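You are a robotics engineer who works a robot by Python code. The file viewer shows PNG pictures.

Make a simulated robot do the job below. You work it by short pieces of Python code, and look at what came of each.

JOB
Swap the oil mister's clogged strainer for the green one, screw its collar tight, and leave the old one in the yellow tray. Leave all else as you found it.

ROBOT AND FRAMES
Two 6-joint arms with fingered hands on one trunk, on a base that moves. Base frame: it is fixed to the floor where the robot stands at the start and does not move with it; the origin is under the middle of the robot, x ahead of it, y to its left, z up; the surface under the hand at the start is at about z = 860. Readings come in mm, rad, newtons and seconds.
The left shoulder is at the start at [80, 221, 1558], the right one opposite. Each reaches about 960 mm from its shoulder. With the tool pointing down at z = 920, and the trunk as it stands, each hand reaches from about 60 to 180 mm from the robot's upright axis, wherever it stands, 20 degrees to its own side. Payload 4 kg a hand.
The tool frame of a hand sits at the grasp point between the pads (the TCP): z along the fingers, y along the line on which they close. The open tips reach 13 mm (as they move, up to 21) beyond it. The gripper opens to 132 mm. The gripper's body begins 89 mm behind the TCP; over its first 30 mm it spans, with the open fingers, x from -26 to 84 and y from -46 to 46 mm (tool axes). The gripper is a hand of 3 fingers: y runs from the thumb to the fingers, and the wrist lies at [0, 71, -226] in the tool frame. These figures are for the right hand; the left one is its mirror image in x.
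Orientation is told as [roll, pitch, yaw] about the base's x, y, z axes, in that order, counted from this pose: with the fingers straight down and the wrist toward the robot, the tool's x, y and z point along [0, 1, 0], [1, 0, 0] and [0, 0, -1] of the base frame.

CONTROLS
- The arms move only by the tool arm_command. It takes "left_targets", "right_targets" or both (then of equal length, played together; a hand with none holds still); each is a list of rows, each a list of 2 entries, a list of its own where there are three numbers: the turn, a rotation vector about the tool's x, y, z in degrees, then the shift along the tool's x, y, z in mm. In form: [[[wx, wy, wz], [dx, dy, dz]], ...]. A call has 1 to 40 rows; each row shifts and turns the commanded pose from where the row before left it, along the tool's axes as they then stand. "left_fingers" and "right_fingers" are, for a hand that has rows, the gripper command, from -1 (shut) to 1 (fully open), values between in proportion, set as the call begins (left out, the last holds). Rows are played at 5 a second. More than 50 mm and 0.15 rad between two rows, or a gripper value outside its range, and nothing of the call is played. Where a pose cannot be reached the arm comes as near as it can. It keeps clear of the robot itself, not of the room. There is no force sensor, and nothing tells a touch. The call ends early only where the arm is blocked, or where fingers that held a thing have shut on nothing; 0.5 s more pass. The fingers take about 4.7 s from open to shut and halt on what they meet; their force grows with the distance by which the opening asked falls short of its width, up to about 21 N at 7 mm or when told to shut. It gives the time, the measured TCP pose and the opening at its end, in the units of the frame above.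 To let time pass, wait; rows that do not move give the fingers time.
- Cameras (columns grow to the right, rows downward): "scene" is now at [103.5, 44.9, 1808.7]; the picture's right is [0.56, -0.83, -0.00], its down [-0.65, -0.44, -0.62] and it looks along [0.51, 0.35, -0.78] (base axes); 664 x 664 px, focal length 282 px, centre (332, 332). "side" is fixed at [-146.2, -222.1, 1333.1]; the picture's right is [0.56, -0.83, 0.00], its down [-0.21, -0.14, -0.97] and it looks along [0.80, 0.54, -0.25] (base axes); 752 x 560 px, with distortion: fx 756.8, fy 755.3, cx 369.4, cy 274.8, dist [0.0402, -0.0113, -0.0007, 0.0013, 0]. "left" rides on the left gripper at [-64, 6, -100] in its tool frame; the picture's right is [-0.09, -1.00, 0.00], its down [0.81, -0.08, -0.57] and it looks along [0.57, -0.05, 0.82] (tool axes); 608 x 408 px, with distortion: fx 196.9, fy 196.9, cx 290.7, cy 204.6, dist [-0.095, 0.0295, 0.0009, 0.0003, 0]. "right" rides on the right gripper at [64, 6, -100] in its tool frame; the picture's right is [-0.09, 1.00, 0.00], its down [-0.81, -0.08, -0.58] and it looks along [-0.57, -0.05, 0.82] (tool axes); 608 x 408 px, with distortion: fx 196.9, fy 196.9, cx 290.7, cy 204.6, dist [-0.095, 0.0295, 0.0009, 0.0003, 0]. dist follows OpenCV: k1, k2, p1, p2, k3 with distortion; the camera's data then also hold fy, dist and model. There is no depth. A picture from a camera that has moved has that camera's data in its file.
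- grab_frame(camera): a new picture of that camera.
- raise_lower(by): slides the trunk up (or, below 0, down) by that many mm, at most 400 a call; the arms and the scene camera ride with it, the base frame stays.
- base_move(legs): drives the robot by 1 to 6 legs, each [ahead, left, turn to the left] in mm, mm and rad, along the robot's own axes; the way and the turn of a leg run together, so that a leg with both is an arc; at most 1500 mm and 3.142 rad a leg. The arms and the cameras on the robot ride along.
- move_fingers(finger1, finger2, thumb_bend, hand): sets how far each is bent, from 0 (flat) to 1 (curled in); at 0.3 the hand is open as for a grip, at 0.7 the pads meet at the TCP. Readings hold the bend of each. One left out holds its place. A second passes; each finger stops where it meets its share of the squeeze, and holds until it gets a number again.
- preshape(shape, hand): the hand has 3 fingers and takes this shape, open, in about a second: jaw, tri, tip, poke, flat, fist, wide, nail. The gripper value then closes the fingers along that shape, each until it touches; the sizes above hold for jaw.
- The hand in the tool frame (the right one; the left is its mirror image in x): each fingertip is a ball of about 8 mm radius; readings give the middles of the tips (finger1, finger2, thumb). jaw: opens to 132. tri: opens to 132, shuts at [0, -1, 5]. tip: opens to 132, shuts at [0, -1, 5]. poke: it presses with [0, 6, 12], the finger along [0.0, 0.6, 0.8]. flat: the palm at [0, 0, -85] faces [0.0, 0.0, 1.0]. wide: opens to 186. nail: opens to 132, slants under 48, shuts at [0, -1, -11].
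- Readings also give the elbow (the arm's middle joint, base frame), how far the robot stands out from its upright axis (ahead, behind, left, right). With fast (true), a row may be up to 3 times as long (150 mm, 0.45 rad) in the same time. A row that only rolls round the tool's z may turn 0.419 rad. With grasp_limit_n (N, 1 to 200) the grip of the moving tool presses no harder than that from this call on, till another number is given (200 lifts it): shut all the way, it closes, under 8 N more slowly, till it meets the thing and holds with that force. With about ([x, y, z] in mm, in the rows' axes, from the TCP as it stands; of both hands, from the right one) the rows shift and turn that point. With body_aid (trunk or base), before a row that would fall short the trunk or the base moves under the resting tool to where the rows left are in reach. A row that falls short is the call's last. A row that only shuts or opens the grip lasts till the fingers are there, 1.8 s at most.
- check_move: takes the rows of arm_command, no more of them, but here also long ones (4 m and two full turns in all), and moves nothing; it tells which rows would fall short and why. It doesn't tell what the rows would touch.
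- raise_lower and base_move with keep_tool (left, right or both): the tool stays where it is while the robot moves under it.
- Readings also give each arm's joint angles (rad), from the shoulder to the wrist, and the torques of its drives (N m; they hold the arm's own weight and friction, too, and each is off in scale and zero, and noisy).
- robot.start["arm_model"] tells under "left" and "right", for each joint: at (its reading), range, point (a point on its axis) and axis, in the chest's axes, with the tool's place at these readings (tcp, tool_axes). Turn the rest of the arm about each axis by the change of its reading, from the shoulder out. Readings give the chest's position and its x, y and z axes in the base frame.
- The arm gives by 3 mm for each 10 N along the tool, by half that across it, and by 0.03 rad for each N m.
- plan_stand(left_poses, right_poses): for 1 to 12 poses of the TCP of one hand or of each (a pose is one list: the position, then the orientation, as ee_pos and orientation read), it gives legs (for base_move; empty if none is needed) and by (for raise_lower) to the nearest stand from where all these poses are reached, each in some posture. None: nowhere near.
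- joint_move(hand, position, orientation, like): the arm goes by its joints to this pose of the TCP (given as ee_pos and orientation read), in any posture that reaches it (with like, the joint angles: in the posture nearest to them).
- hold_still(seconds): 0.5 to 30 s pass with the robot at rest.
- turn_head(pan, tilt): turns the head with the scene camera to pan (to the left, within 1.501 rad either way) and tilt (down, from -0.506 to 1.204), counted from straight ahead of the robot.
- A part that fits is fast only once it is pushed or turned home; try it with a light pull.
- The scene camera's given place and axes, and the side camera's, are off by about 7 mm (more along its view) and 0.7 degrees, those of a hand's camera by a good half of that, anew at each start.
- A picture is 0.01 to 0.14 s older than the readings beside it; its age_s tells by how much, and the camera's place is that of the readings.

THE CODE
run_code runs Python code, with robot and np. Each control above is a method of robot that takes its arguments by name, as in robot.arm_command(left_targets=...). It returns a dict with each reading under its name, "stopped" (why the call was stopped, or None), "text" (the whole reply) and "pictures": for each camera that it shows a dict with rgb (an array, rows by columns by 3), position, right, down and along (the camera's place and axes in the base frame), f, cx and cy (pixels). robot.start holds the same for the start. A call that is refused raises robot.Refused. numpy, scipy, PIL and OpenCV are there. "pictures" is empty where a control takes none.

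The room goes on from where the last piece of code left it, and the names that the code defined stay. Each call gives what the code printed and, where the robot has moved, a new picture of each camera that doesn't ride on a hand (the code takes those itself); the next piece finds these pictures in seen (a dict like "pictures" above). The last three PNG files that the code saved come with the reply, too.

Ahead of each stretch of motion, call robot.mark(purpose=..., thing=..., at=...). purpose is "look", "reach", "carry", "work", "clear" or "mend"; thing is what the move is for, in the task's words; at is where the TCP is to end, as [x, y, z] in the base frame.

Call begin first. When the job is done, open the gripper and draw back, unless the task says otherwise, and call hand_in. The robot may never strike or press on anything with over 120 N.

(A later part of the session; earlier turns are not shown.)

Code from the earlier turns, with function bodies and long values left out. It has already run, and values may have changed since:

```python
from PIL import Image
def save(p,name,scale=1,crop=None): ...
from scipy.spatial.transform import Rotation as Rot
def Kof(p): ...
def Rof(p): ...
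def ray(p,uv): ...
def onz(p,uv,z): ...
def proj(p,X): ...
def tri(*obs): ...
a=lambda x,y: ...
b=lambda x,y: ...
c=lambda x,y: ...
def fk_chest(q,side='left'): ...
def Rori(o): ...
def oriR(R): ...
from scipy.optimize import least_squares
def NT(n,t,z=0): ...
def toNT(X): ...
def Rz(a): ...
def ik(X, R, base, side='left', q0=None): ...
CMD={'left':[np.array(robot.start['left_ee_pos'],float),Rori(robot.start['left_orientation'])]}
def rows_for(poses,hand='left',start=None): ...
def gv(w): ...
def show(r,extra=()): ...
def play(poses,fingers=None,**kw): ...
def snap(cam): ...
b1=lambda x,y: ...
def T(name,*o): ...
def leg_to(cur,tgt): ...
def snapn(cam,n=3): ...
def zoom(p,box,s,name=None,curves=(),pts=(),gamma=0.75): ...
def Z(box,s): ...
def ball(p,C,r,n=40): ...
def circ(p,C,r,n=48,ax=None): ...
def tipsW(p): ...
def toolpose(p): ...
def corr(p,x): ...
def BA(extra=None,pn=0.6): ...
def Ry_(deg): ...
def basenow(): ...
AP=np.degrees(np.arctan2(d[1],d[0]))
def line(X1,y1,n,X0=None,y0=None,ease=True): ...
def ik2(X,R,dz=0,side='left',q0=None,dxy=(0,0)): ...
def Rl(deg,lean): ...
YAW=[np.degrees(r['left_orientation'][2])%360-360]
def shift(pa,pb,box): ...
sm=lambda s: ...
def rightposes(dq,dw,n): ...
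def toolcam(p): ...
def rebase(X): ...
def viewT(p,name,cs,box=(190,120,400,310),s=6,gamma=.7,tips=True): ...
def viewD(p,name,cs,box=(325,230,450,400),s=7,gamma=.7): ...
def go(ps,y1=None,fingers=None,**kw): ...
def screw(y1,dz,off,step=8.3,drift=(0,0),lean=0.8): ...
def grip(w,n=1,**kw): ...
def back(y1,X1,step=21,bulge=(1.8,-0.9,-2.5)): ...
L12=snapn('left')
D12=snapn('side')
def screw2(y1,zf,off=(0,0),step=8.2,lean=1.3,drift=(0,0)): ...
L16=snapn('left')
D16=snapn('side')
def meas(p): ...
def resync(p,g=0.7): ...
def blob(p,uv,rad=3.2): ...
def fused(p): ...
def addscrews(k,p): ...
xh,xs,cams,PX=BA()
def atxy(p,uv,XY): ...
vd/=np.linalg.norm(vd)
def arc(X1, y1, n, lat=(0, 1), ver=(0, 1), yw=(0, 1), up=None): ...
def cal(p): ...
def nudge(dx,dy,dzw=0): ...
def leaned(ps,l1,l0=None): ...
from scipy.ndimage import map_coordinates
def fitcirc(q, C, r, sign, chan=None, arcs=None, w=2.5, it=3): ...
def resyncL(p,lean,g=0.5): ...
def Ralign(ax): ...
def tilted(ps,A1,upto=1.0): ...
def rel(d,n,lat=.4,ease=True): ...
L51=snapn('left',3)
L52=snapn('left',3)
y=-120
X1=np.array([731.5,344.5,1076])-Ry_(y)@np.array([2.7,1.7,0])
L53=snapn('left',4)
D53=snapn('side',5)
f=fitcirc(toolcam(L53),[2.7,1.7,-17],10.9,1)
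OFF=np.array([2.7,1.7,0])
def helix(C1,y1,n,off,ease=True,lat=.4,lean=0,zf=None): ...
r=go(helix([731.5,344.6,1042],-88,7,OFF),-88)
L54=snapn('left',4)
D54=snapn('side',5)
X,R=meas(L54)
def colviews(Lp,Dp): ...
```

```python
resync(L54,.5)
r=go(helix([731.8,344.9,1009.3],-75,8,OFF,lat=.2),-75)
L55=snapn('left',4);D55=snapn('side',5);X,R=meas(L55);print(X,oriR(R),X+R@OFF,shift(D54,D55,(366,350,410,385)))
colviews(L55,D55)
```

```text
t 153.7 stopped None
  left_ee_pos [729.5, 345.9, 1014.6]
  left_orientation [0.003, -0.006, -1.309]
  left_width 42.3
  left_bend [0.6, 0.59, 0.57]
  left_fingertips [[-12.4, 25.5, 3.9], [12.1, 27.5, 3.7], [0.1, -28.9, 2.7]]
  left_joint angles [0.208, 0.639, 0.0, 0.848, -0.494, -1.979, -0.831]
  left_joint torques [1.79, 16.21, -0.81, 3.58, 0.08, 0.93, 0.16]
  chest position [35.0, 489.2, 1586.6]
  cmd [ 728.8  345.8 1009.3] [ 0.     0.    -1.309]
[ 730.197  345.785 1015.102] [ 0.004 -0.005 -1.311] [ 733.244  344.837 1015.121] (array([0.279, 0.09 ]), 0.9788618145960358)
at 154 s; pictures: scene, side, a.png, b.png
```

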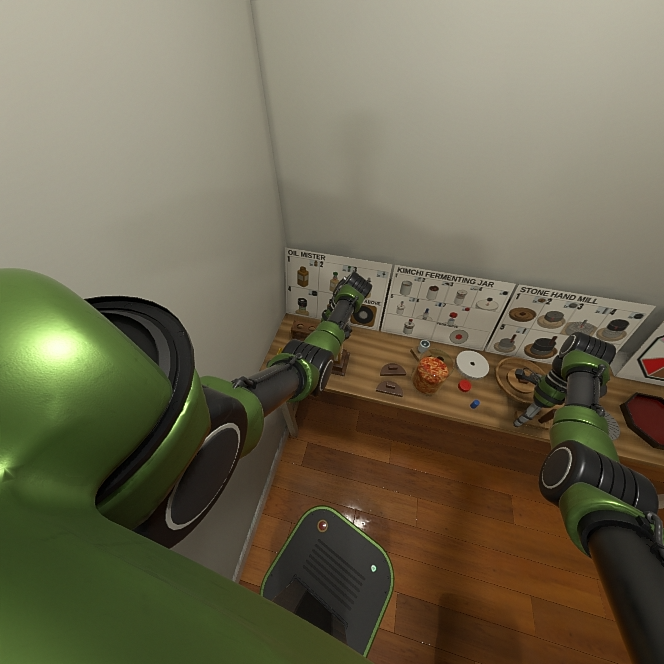

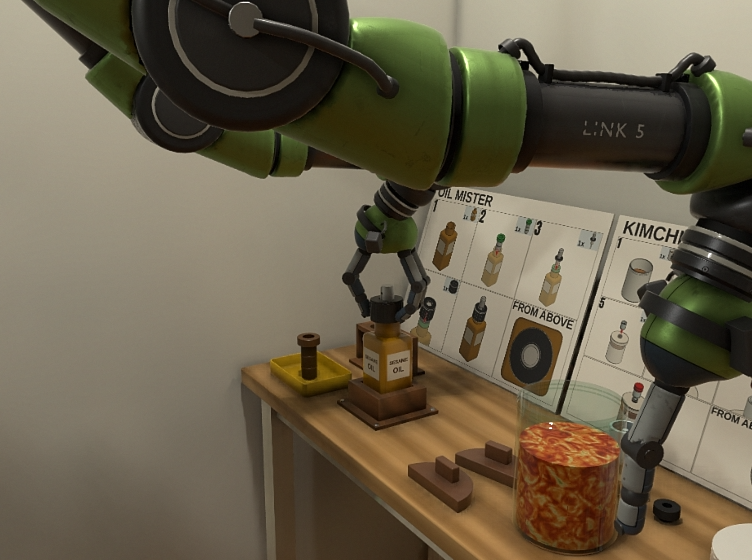

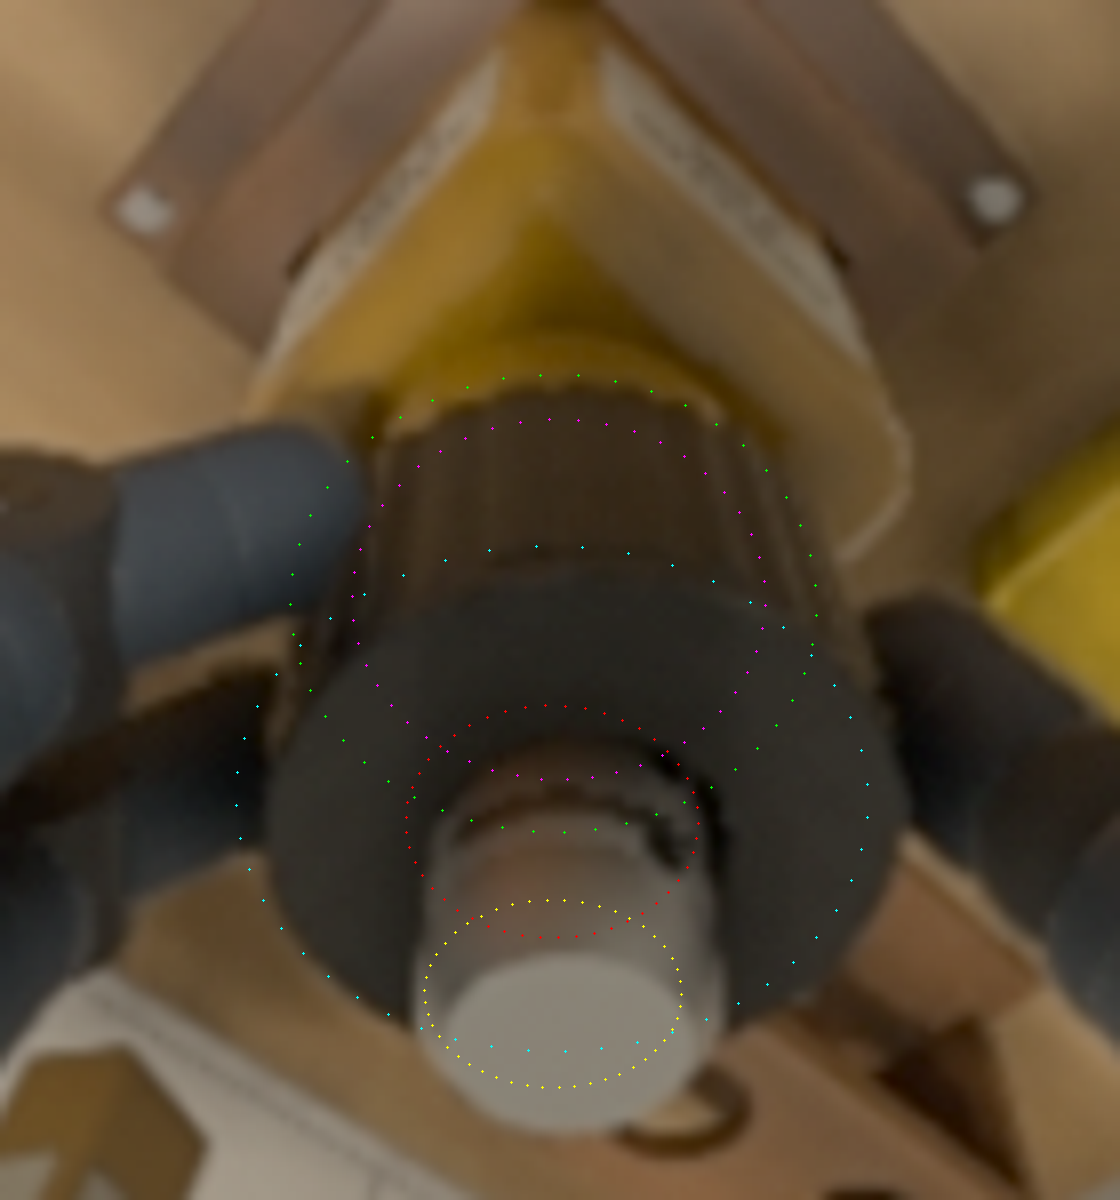

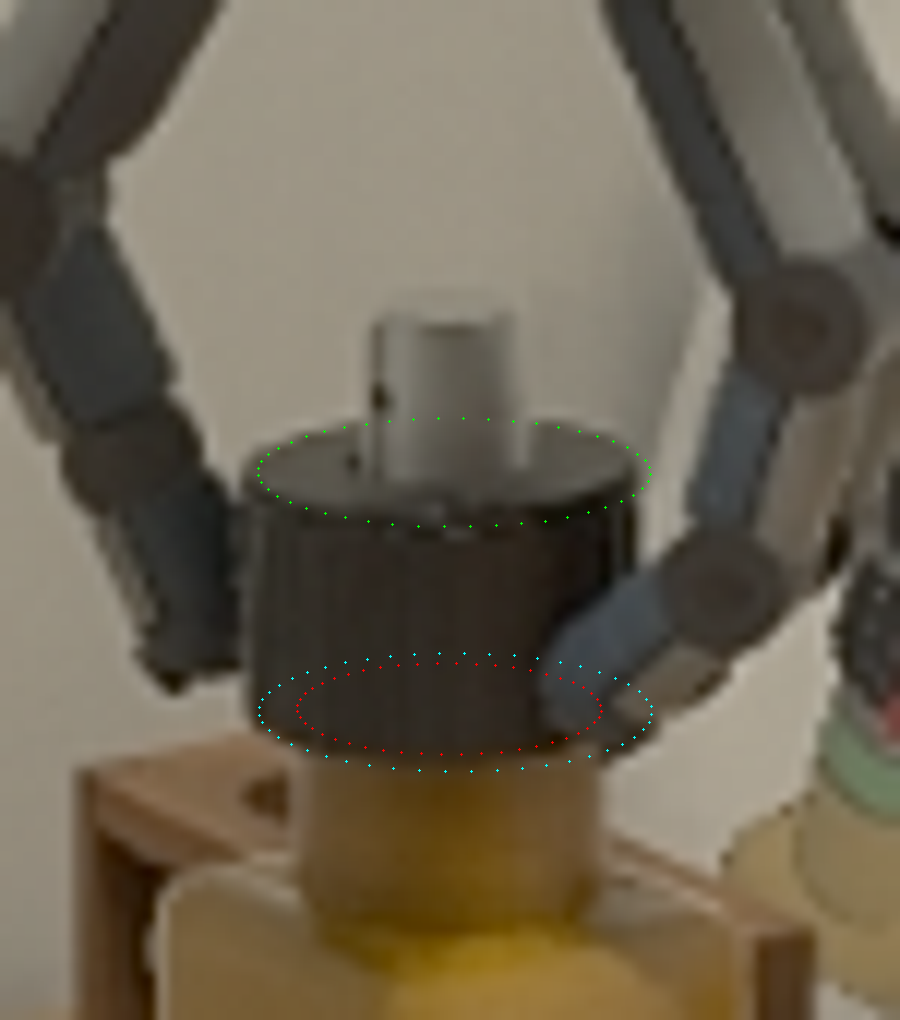

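```python
def screwcam(p):
    q=cal(p);ob=[]
    for nm in ['FL','FR','BL','BR']:
        uv=proj(q,PX[nm])[0];u=blob(p,uv)
        if u is not None: ob.append((PX[nm],u));print(nm,(u-uv).round(2))
    s=least_squares(lambda v:np.concatenate([(proj(corr(q,v),W)[0]-u)/.25 for W,u in ob]+[v[:3]/.8,v[3:]/.0015]),np.zeros(6),x_scale=[1,1,1,.002,.002,.002])
    print(s.x);return corr(q,s.x)
q54,q55=screwcam(L54),screwcam(L55)
print('pump top',fitcirc(q55,[733.5,345,1050.8],8.3,-1,chan=[0,0,1],w=2))
zoom(q55,(235,120,350,270),10,'a.png',[circ(q55,[731.5,344.8,983],18.5)],gamma=.55)
zoom(q54,(235,120,350,270),10,'c.png',[circ(q54,[731.5,344.8,983],18.5)],gamma=.55)
ims=[zoom(d,(360,280,415,345),12,gamma=.6) for d in (D54,D55,D16)]
W=Image.new('RGB',(sum(i.width for i in ims),ims[0].height));x=0
for i in ims: W.paste(i,(x,0));x+=i.width
W.save('b.png')
```

```text
FL [-0.27  0.01]
FR [-0.21 -0.27]
BR [-0.13 -0.46]
[ 0.219  0.292 -0.129  0.    -0.     0.001]
FL [0.01 0.96]
FR [-0.18  1.06]
BR [0.01 0.73]
[ 0.09  -0.795 -0.241 -0.001  0.     0.   ]
pump top (array([ 734.29,  346.8 , 1050.8 ]), 8.35, 0.41)
at 154 s; pictures: a.png, c.png, b.png
```

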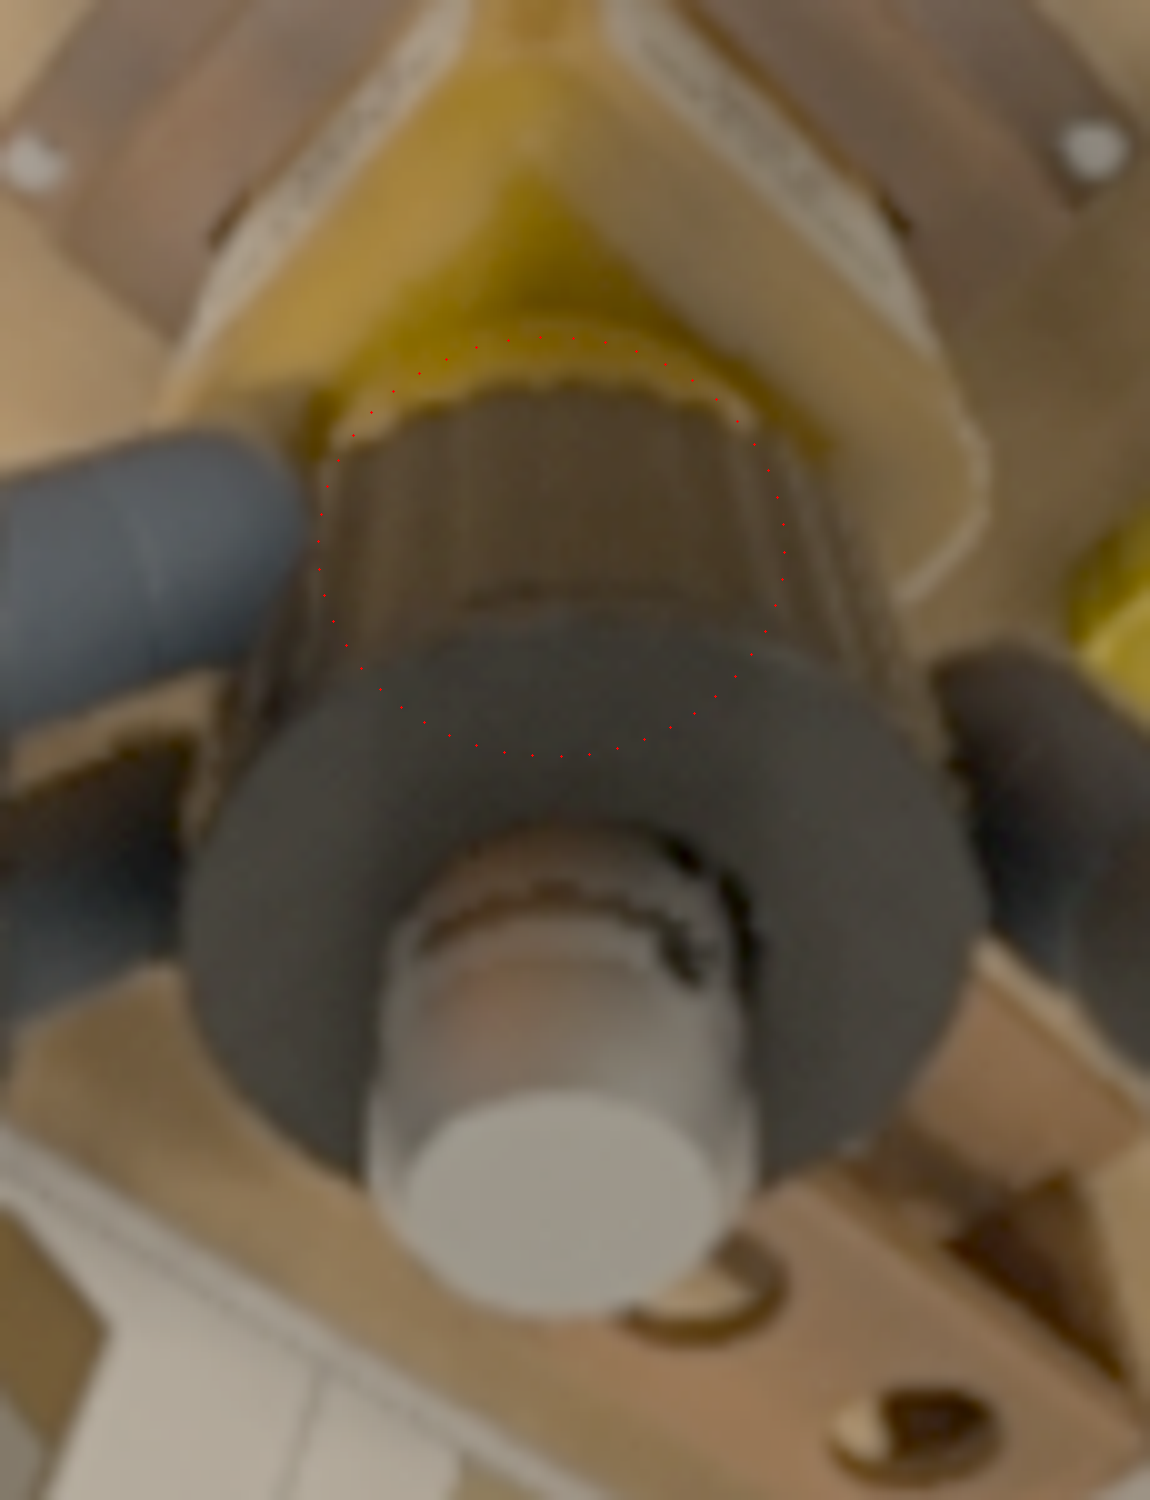

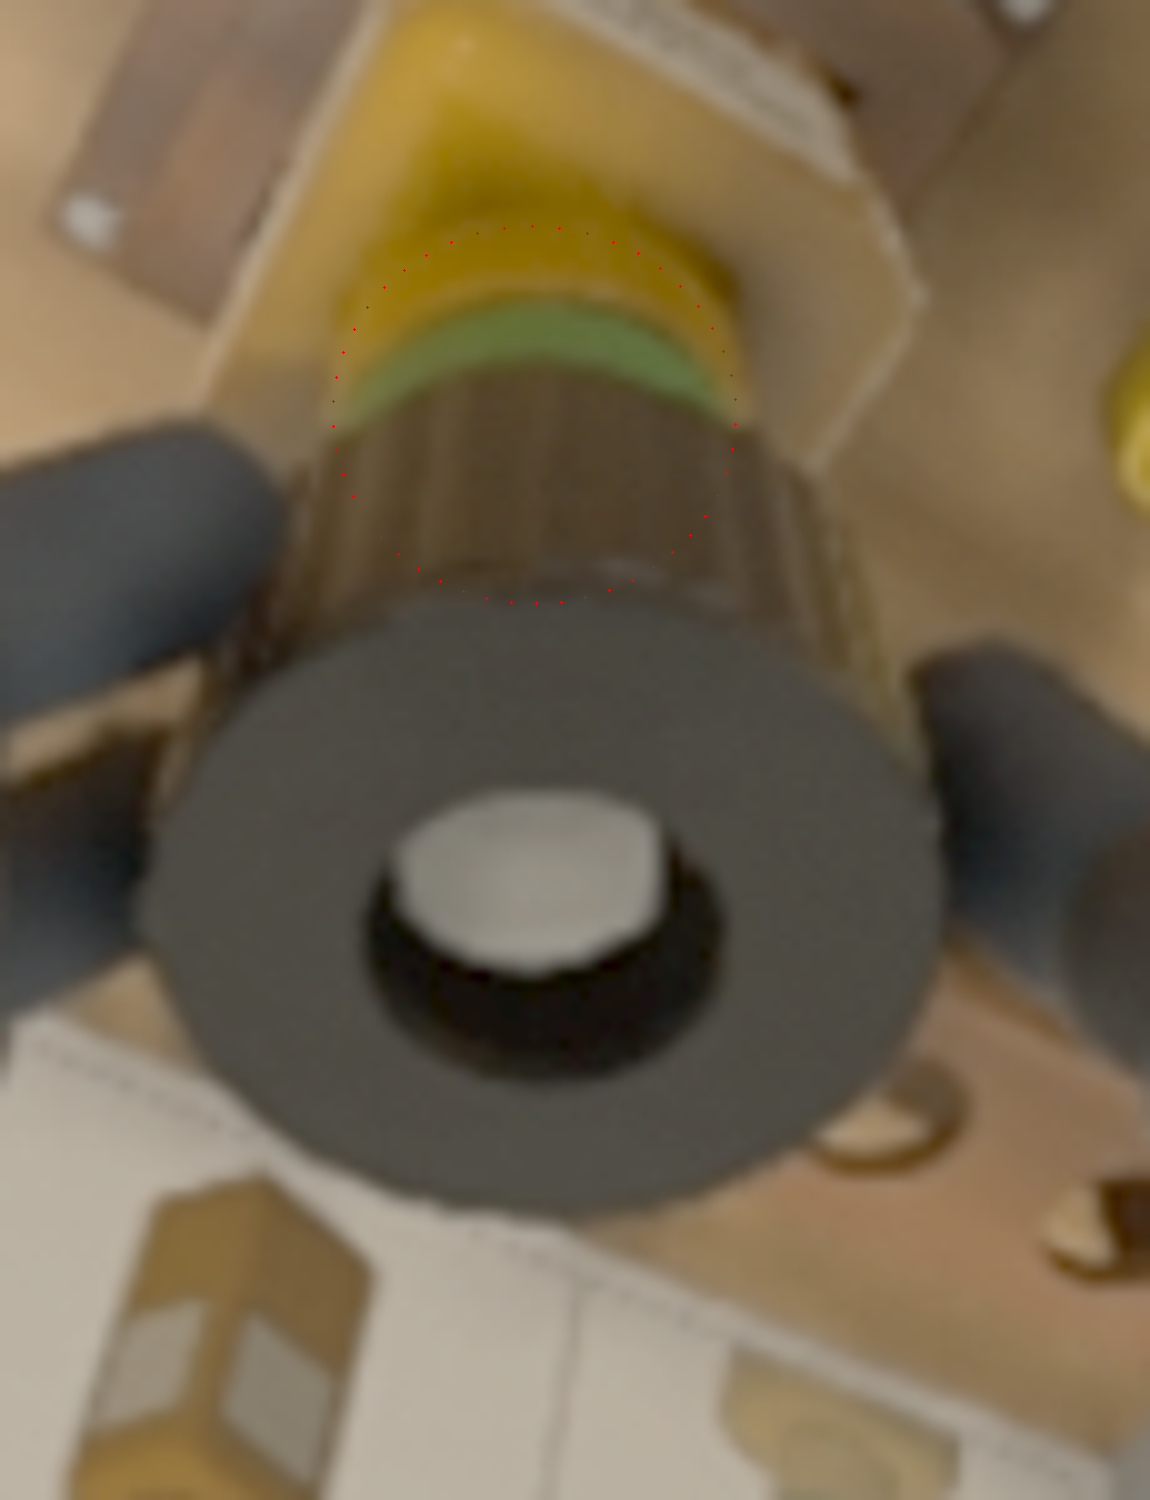

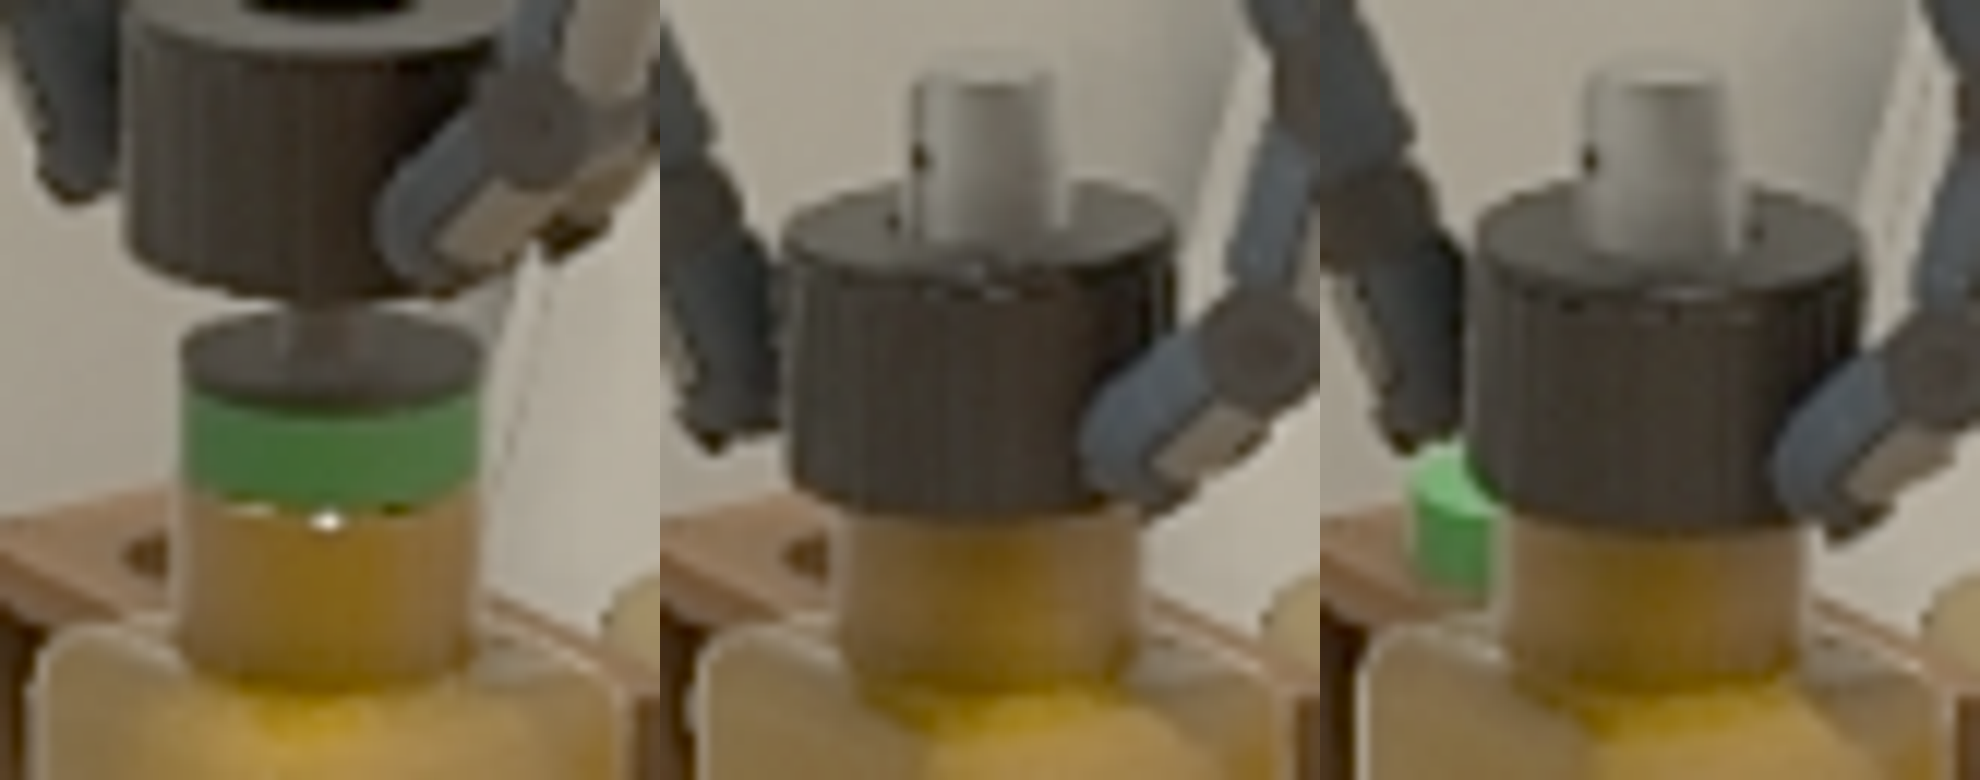

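```python
robot.mark(purpose='mend',thing="oil mister's collar",at=[728,345,1017])
r=go(rel([-0.9,-0.7,7.5],3,1))
L56=snapn('left',4);D56=snapn('side',5);X,R=meas(L56);print(X,oriR(R),X+R@OFF,shift(D54,D56,(366,350,410,385)))
q56=screwcam(L56);print('pump top',fitcirc(q56,[732,345,1050.8],8.3,-1,chan=[0,0,1],w=2))
colviews(L56,D56)
def strip(ds,name,box=(360,280,415,345),s=12):
    ims=[zoom(d,box,s,gamma=.6) for d in ds];W=Image.new('RGB',(sum(i.width for i in ims),ims[0].height));x=0
    for i in ims: W.paste(i,(x,0));x+=i.width
    W.save(name)
strip((D55,D56,D16),'c.png')
```

```text
t 154.9 stopped None
  left_ee_pos [728.2, 346.0, 1015.9]
  left_orientation [0.003, -0.003, -1.309]
  left_width 42.3
  left_bend [0.6, 0.58, 0.57]
  left_fingertips [[-11.8, 25.8, 4.2], [12.1, 27.5, 3.7], [0.1, -28.9, 2.7]]
  left_joint angles [0.206, 0.627, 0.0, 0.876, -0.499, -1.997, -0.84]
  left_joint torques [1.74, 19.0, -1.11, 7.01, -0.51, -0.58, -0.13]
  chest position [38.1, 488.3, 1586.3]
  cmd [ 727.9  345.1 1016.8] [ 0.     0.    -1.309]
[ 728.666  345.737 1015.844] [ 0.003 -0.003 -1.31 ] [ 731.713  344.79  1015.856] (array([-0.057,  0.094]), 0.9724973751937473)
FL [-0.49  0.45]
FR [-0.42  0.55]
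BR [-0.4   0.51]
[ 0.403 -0.424 -0.164 -0.    -0.    -0.   ]
pump top (array([ 732.88,  347.37, 1050.8 ]), 8.35, 0.33)
at 155 s; pictures: scene, side, a.png, b.png, c.png
```

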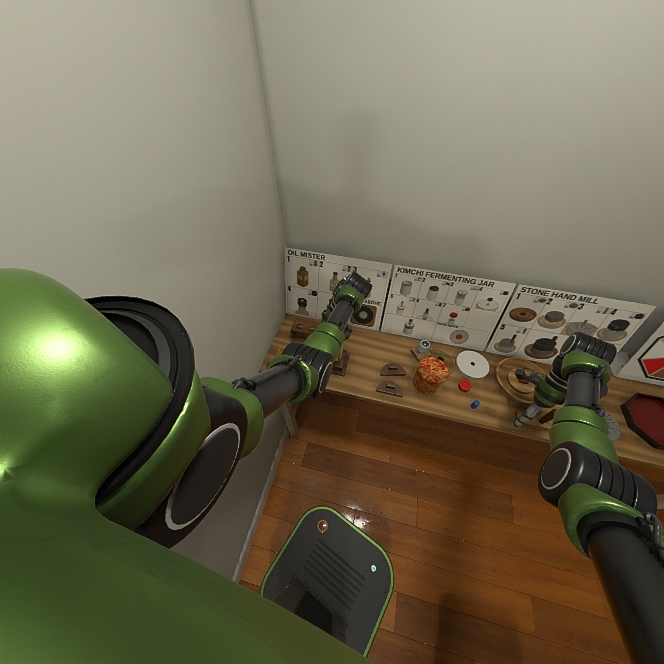

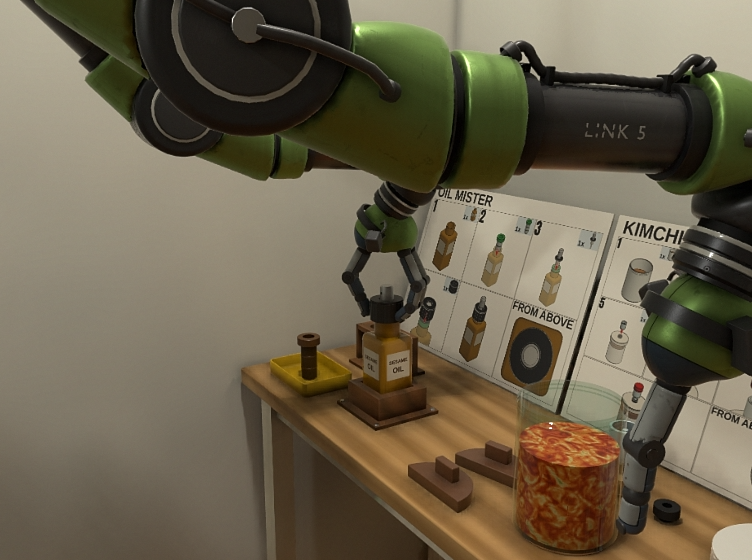

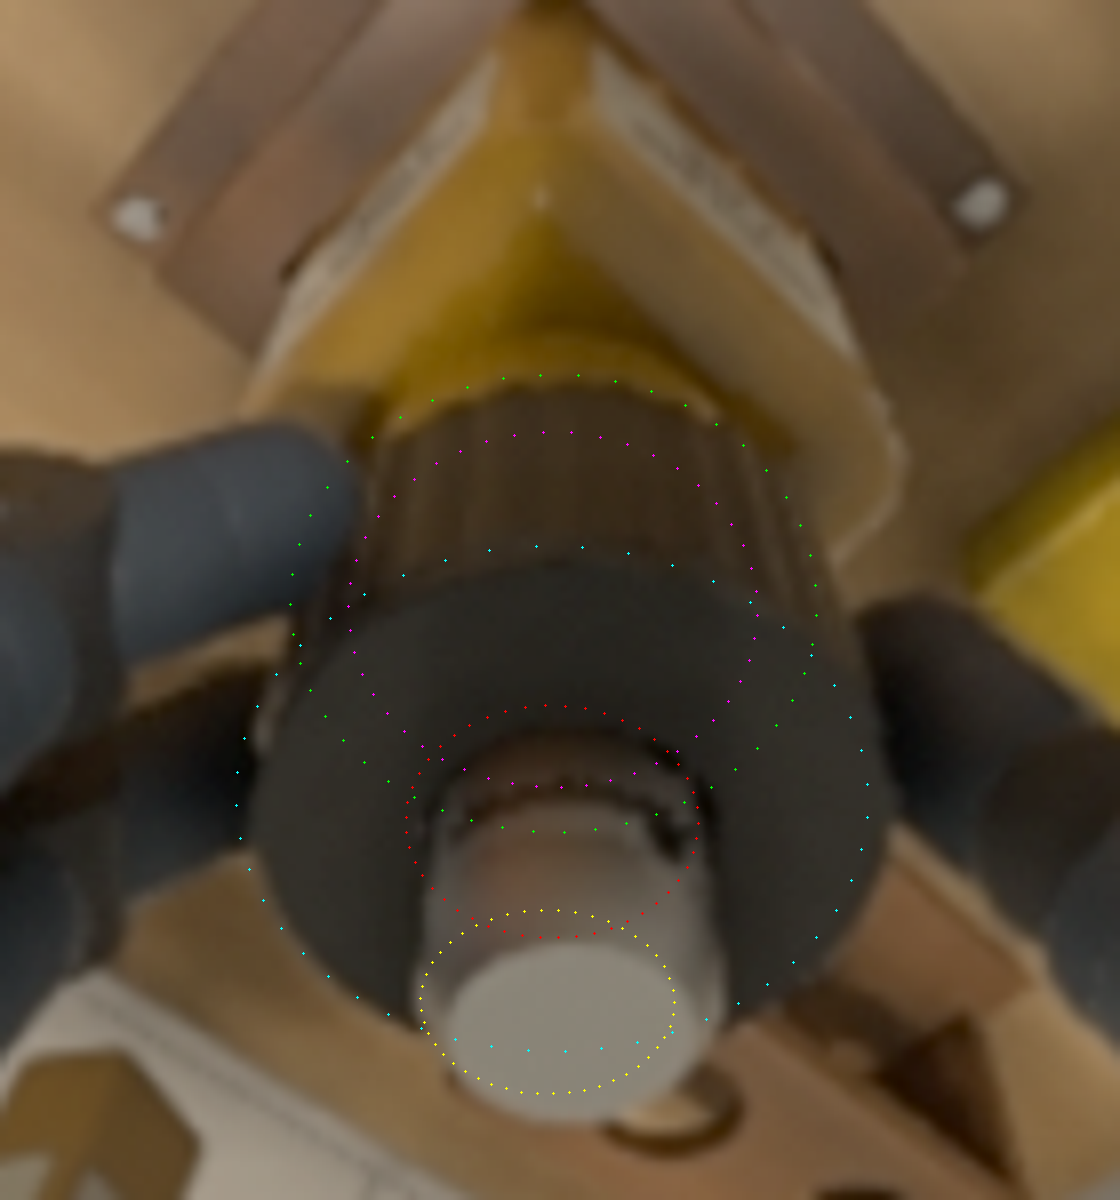

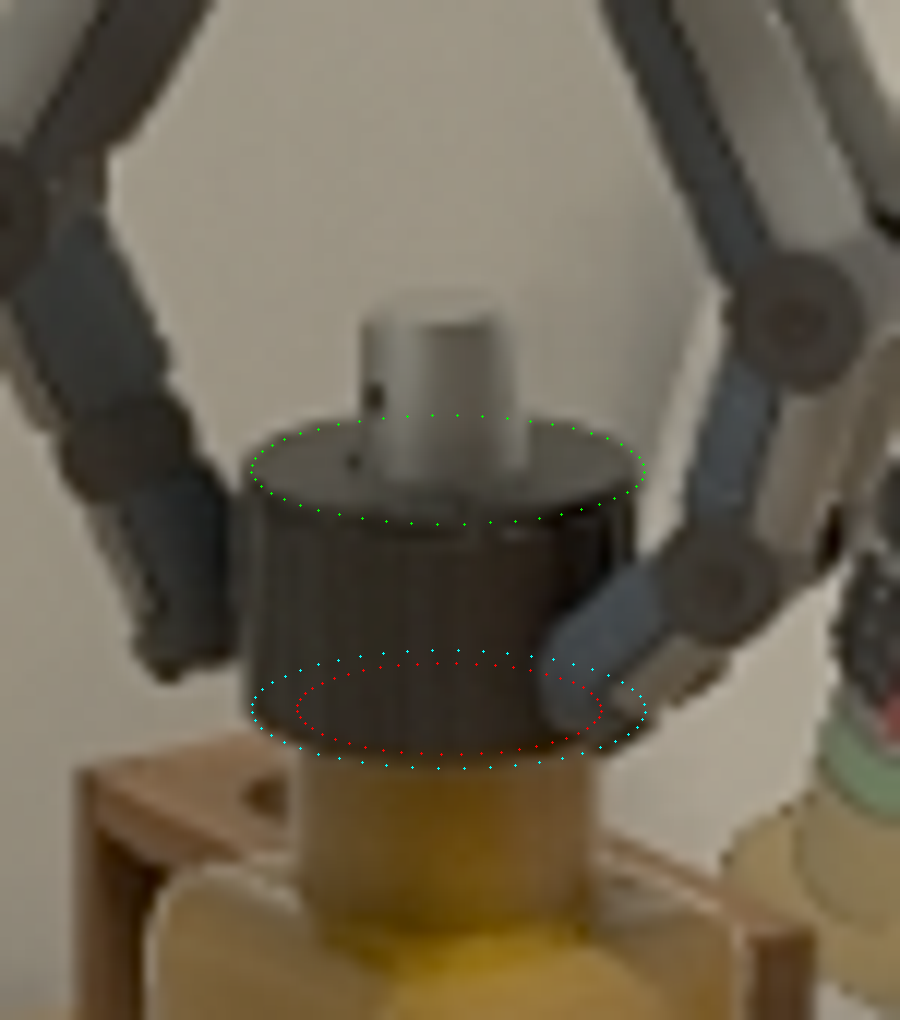

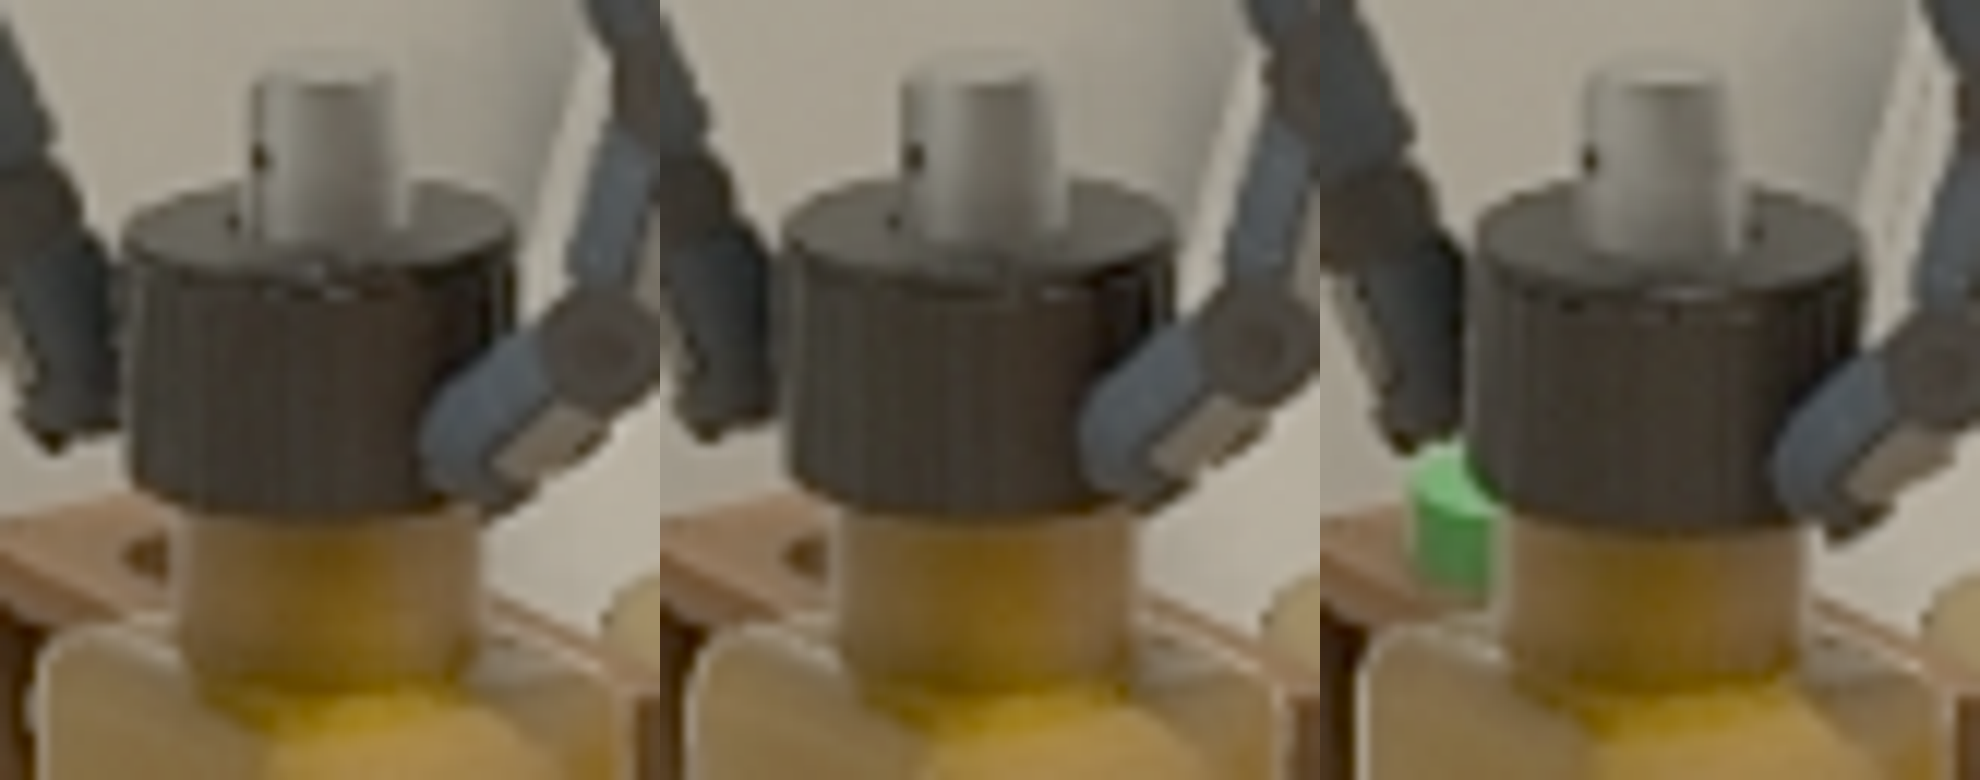

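```python
def edgepts(q,uv,sign,w=2.2,chan=(.3,.59,.11)):
    g=q['rgb'].astype(float)@np.array(chan);t=np.gradient(uv,axis=0);nn=np.c_[t[:,1],-t[:,0]];nn/=np.linalg.norm(nn,axis=1)[:,None]
    out=[]
    for u,n_ in zip(uv,nn):
        s=np.linspace(-w,w,31);P_=u+np.outer(s,n_);v=map_coordinates(g,[P_[:,1],P_[:,0]],order=1);d=np.diff(v)
        d=np.clip(d*np.sign(v[-1]-v[0]),0,None)**2
        out.append((u+n_*((s[1:]+s[:-1])/2@d/max(d.sum(),1e-9)),n_,min(1,abs(v[-1]-v[0])/20)))
    return out
def ring(Cb,tl,h,r,angs):
    ax=np.array([tl[0],tl[1],1.]);ax/=np.linalg.norm(ax);e1=np.cross([0,1,0],ax);e1/=np.linalg.norm(e1);e2=np.cross(ax,e1);a_=np.radians(angs)
    return Cb+np.outer(np.atleast_1d(h),ax)+r*(np.outer(np.cos(a_),e1)+np.outer(np.sin(a_),e2))
def fitcollar(qh,Dp,v0,name=None):
    qd=corr(Dp,xs);v=np.array(v0,float)
    ah=np.degrees(np.arctan2(*(qh['position']-v[:3])[1::-1]));ad=np.degrees(np.arctan2(-vd[1],-vd[0]))
    def curves(v):
        f=lambda h,r,a:ring(v[:3],v[3:5],h,r,a)
        return [(qh,f(0,23.9,ah+np.arange(-32,33,4))),(qh,f(29.5,23.6,ah+np.arange(100,135,3))),(qh,f(29.5,23.6,ah-np.arange(100,135,3))),
                (qd,f(0,23.9,ad+np.arange(-70,21,5))),(qd,f(29.5,23.6,ad+np.arange(100,146,5))),(qd,f(29.5,23.6,ad-np.arange(100,146,5)))]
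    for it in range(4):
        E=[edgepts(q,proj(q,W),0) for q,W in curves(v)]
        def res(v): return np.array([(u-e)@n_*wt for (q,W),Ei in zip(curves(v),E) for u,(e,n_,wt) in zip(proj(q,W),Ei)])
        s=least_squares(res,v,x_scale=[1,1,1,.03,.03],loss='soft_l1',f_scale=.3);v=s.x
    if name:
        zoom(qh,(235,120,350,270),7,name+'h.png',[proj(q,W) for q,W in curves(v)[:3]]);zoom(qd,(360,280,415,345),12,name+'d.png',[proj(q,W) for q,W in curves(v)[3:]])
    print('collar bottom',v[:3].round(2),'tilt deg',np.degrees(v[3:]).round(1),'rms',s.fun.std().round(2));return v
q12,q16=screwcam(L12),screwcam(L16)
v54=fitcollar(q54,D54,[731.5,345.5,1029,0,0]);v12=fitcollar(q12,D12,[731,345,996,0,0]);v16=fitcollar(q16,D16,[733,343.5,1001,0,0])
v56=fitcollar(q56,D56,[731.7,345.5,1002,0.02,0.02],'f')
# bottle body: label corners in the hand pictures
ims=[zoom(p,(245,105,345,190),7,gamma=.6) for p in (L12,L56)];W=Image.new('RGB',(1400,595));W.paste(ims[0],(0,0));W.paste(ims[1],(700,0));W.save('a.png')
```

```text
FL [0.6  0.24]
FR [ 0.69 -0.05]
BR [ 0.68 -0.18]
[-0.595  0.006 -0.028  0.     0.     0.001]
FL [0.1  0.08]
FR [-0.38  0.09]
BR [-0.18  0.35]
[ 0.183 -0.31   0.322 -0.     0.    -0.001]
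collar bottom [ 731.55  345.95 1030.28] tilt deg [-1.  0.] rms 0.48
collar bottom [729.58 344.38 997.1 ] tilt deg [-2.6 -0.2] rms 0.27
collar bottom [ 732.36  343.48 1001.73] tilt deg [-1.8 -1.2] rms 0.26
collar bottom [ 731.23  346.07 1002.8 ] tilt deg [-1.7  1.1] rms 0.25
at 155 s; pictures: fh.png, fd.png, a.png
```

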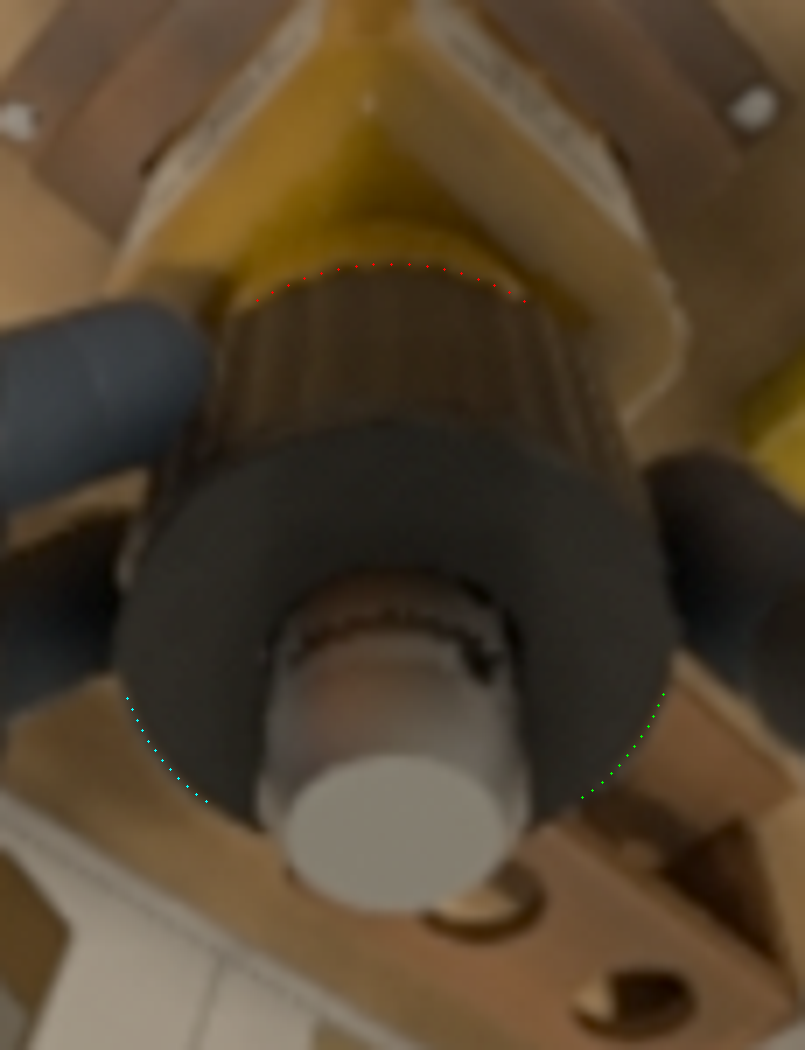

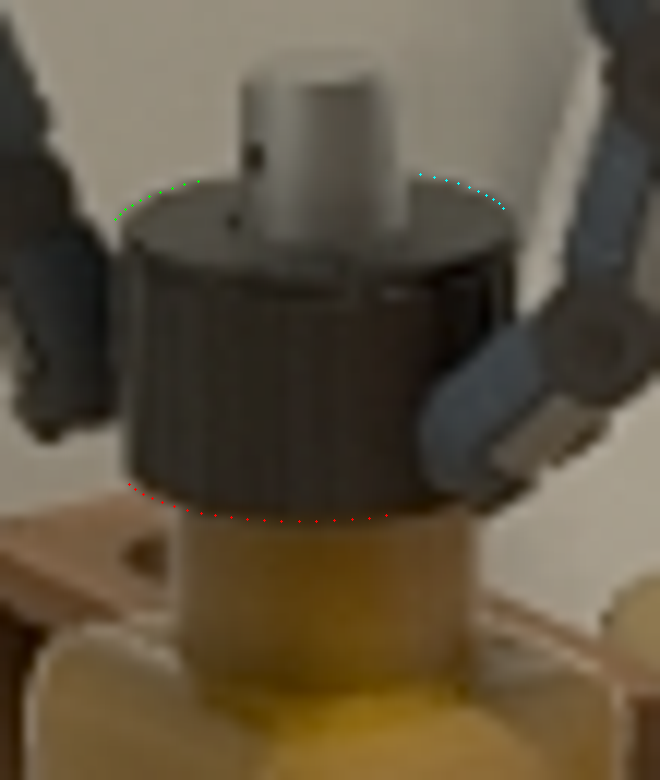

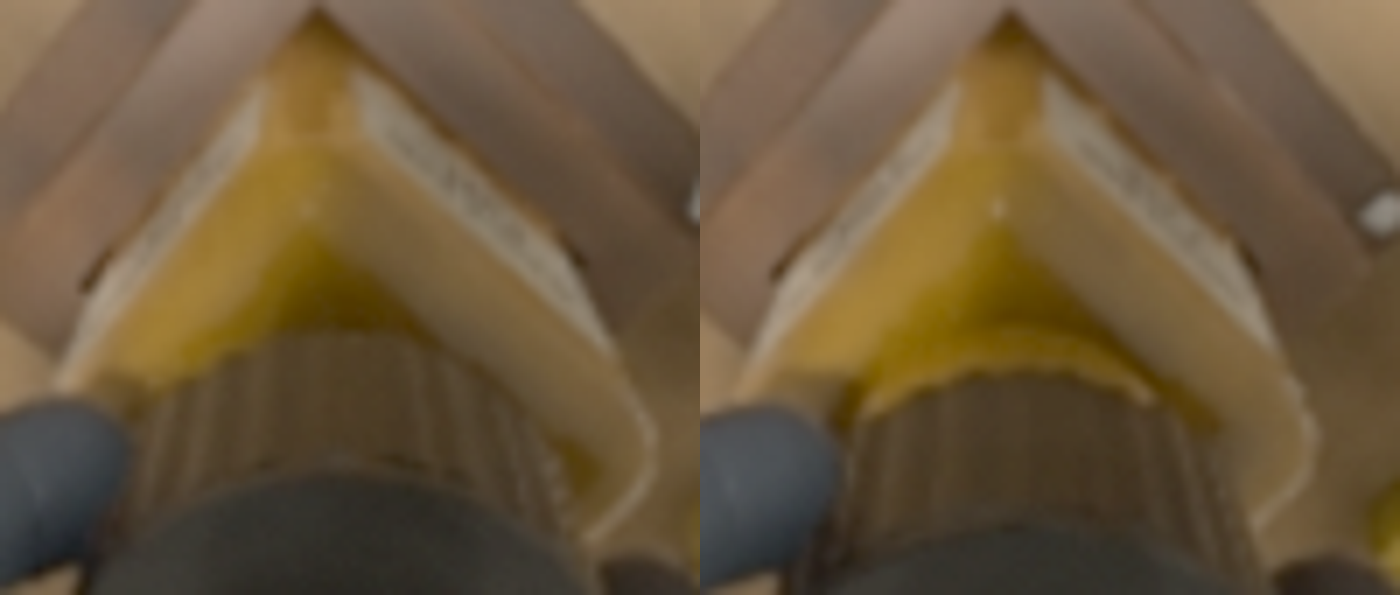

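```python
X0,R_=CMD['left'];piv=np.array([731.2,346.1,1002.5]);Xm=meas(L56)[0]
ps=[]
for s,dz in [(0.5,1.2),(1,1.5),(1,0.5),(1,-1.0),(1,-2.5),(1,-3.5)]:
    Q=Rot.from_rotvec(np.cross(np.radians([0.9,1.3,0]),[0,0,1])*s).as_matrix()
    ps.append((X0+(Q@(Xm-piv)-(Xm-piv))+np.array([0.0*s,-1.5*s,dz]),Q@R_))
r=go(ps)
L57=snapn('left',4);D57=snapn('side',5);X,R=meas(L57);print(X,oriR(R),shift(D54,D57,(366,350,410,385)))
q57=screwcam(L57);v57=fitcollar(q57,D57,[731.2,344.8,X[2]-13.2,-.03,0])
strip((D56,D57,D16),'c.png')
```

```text
t 156.4 stopped None
  left_ee_pos [729.1, 345.9, 1012.4]
  left_orientation [0.02, 0.02, -1.309]
  left_width 42.3
  left_bend [0.6, 0.58, 0.57]
  left_fingertips [[-11.8, 25.8, 4.2], [12.1, 27.5, 3.7], [0.1, -28.9, 2.7]]
  left_joint angles [0.194, 0.639, 0.0, 0.841, -0.515, -1.988, -0.815]
  left_joint torques [2.2, 21.95, -0.93, 7.18, -0.49, -0.3, -0.05]
  chest position [38.0, 488.5, 1586.3]
  cmd [ 727.6  343.3 1013.2] [ 0.021  0.018 -1.309]
[ 728.955  345.126 1012.529] [ 0.019  0.02  -1.309] (array([0.278, 0.125]), 0.9742070740375264)
FL [0.14 0.59]
FR [0.36 0.51]
BR [0.47 0.3 ]
[-0.293 -0.288 -0.365 -0.     0.     0.001]
collar bottom [731.8  344.96 999.83] tilt deg [-2.1 -0.2] rms 0.21
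at 156 s; pictures: scene, side, c.png
```

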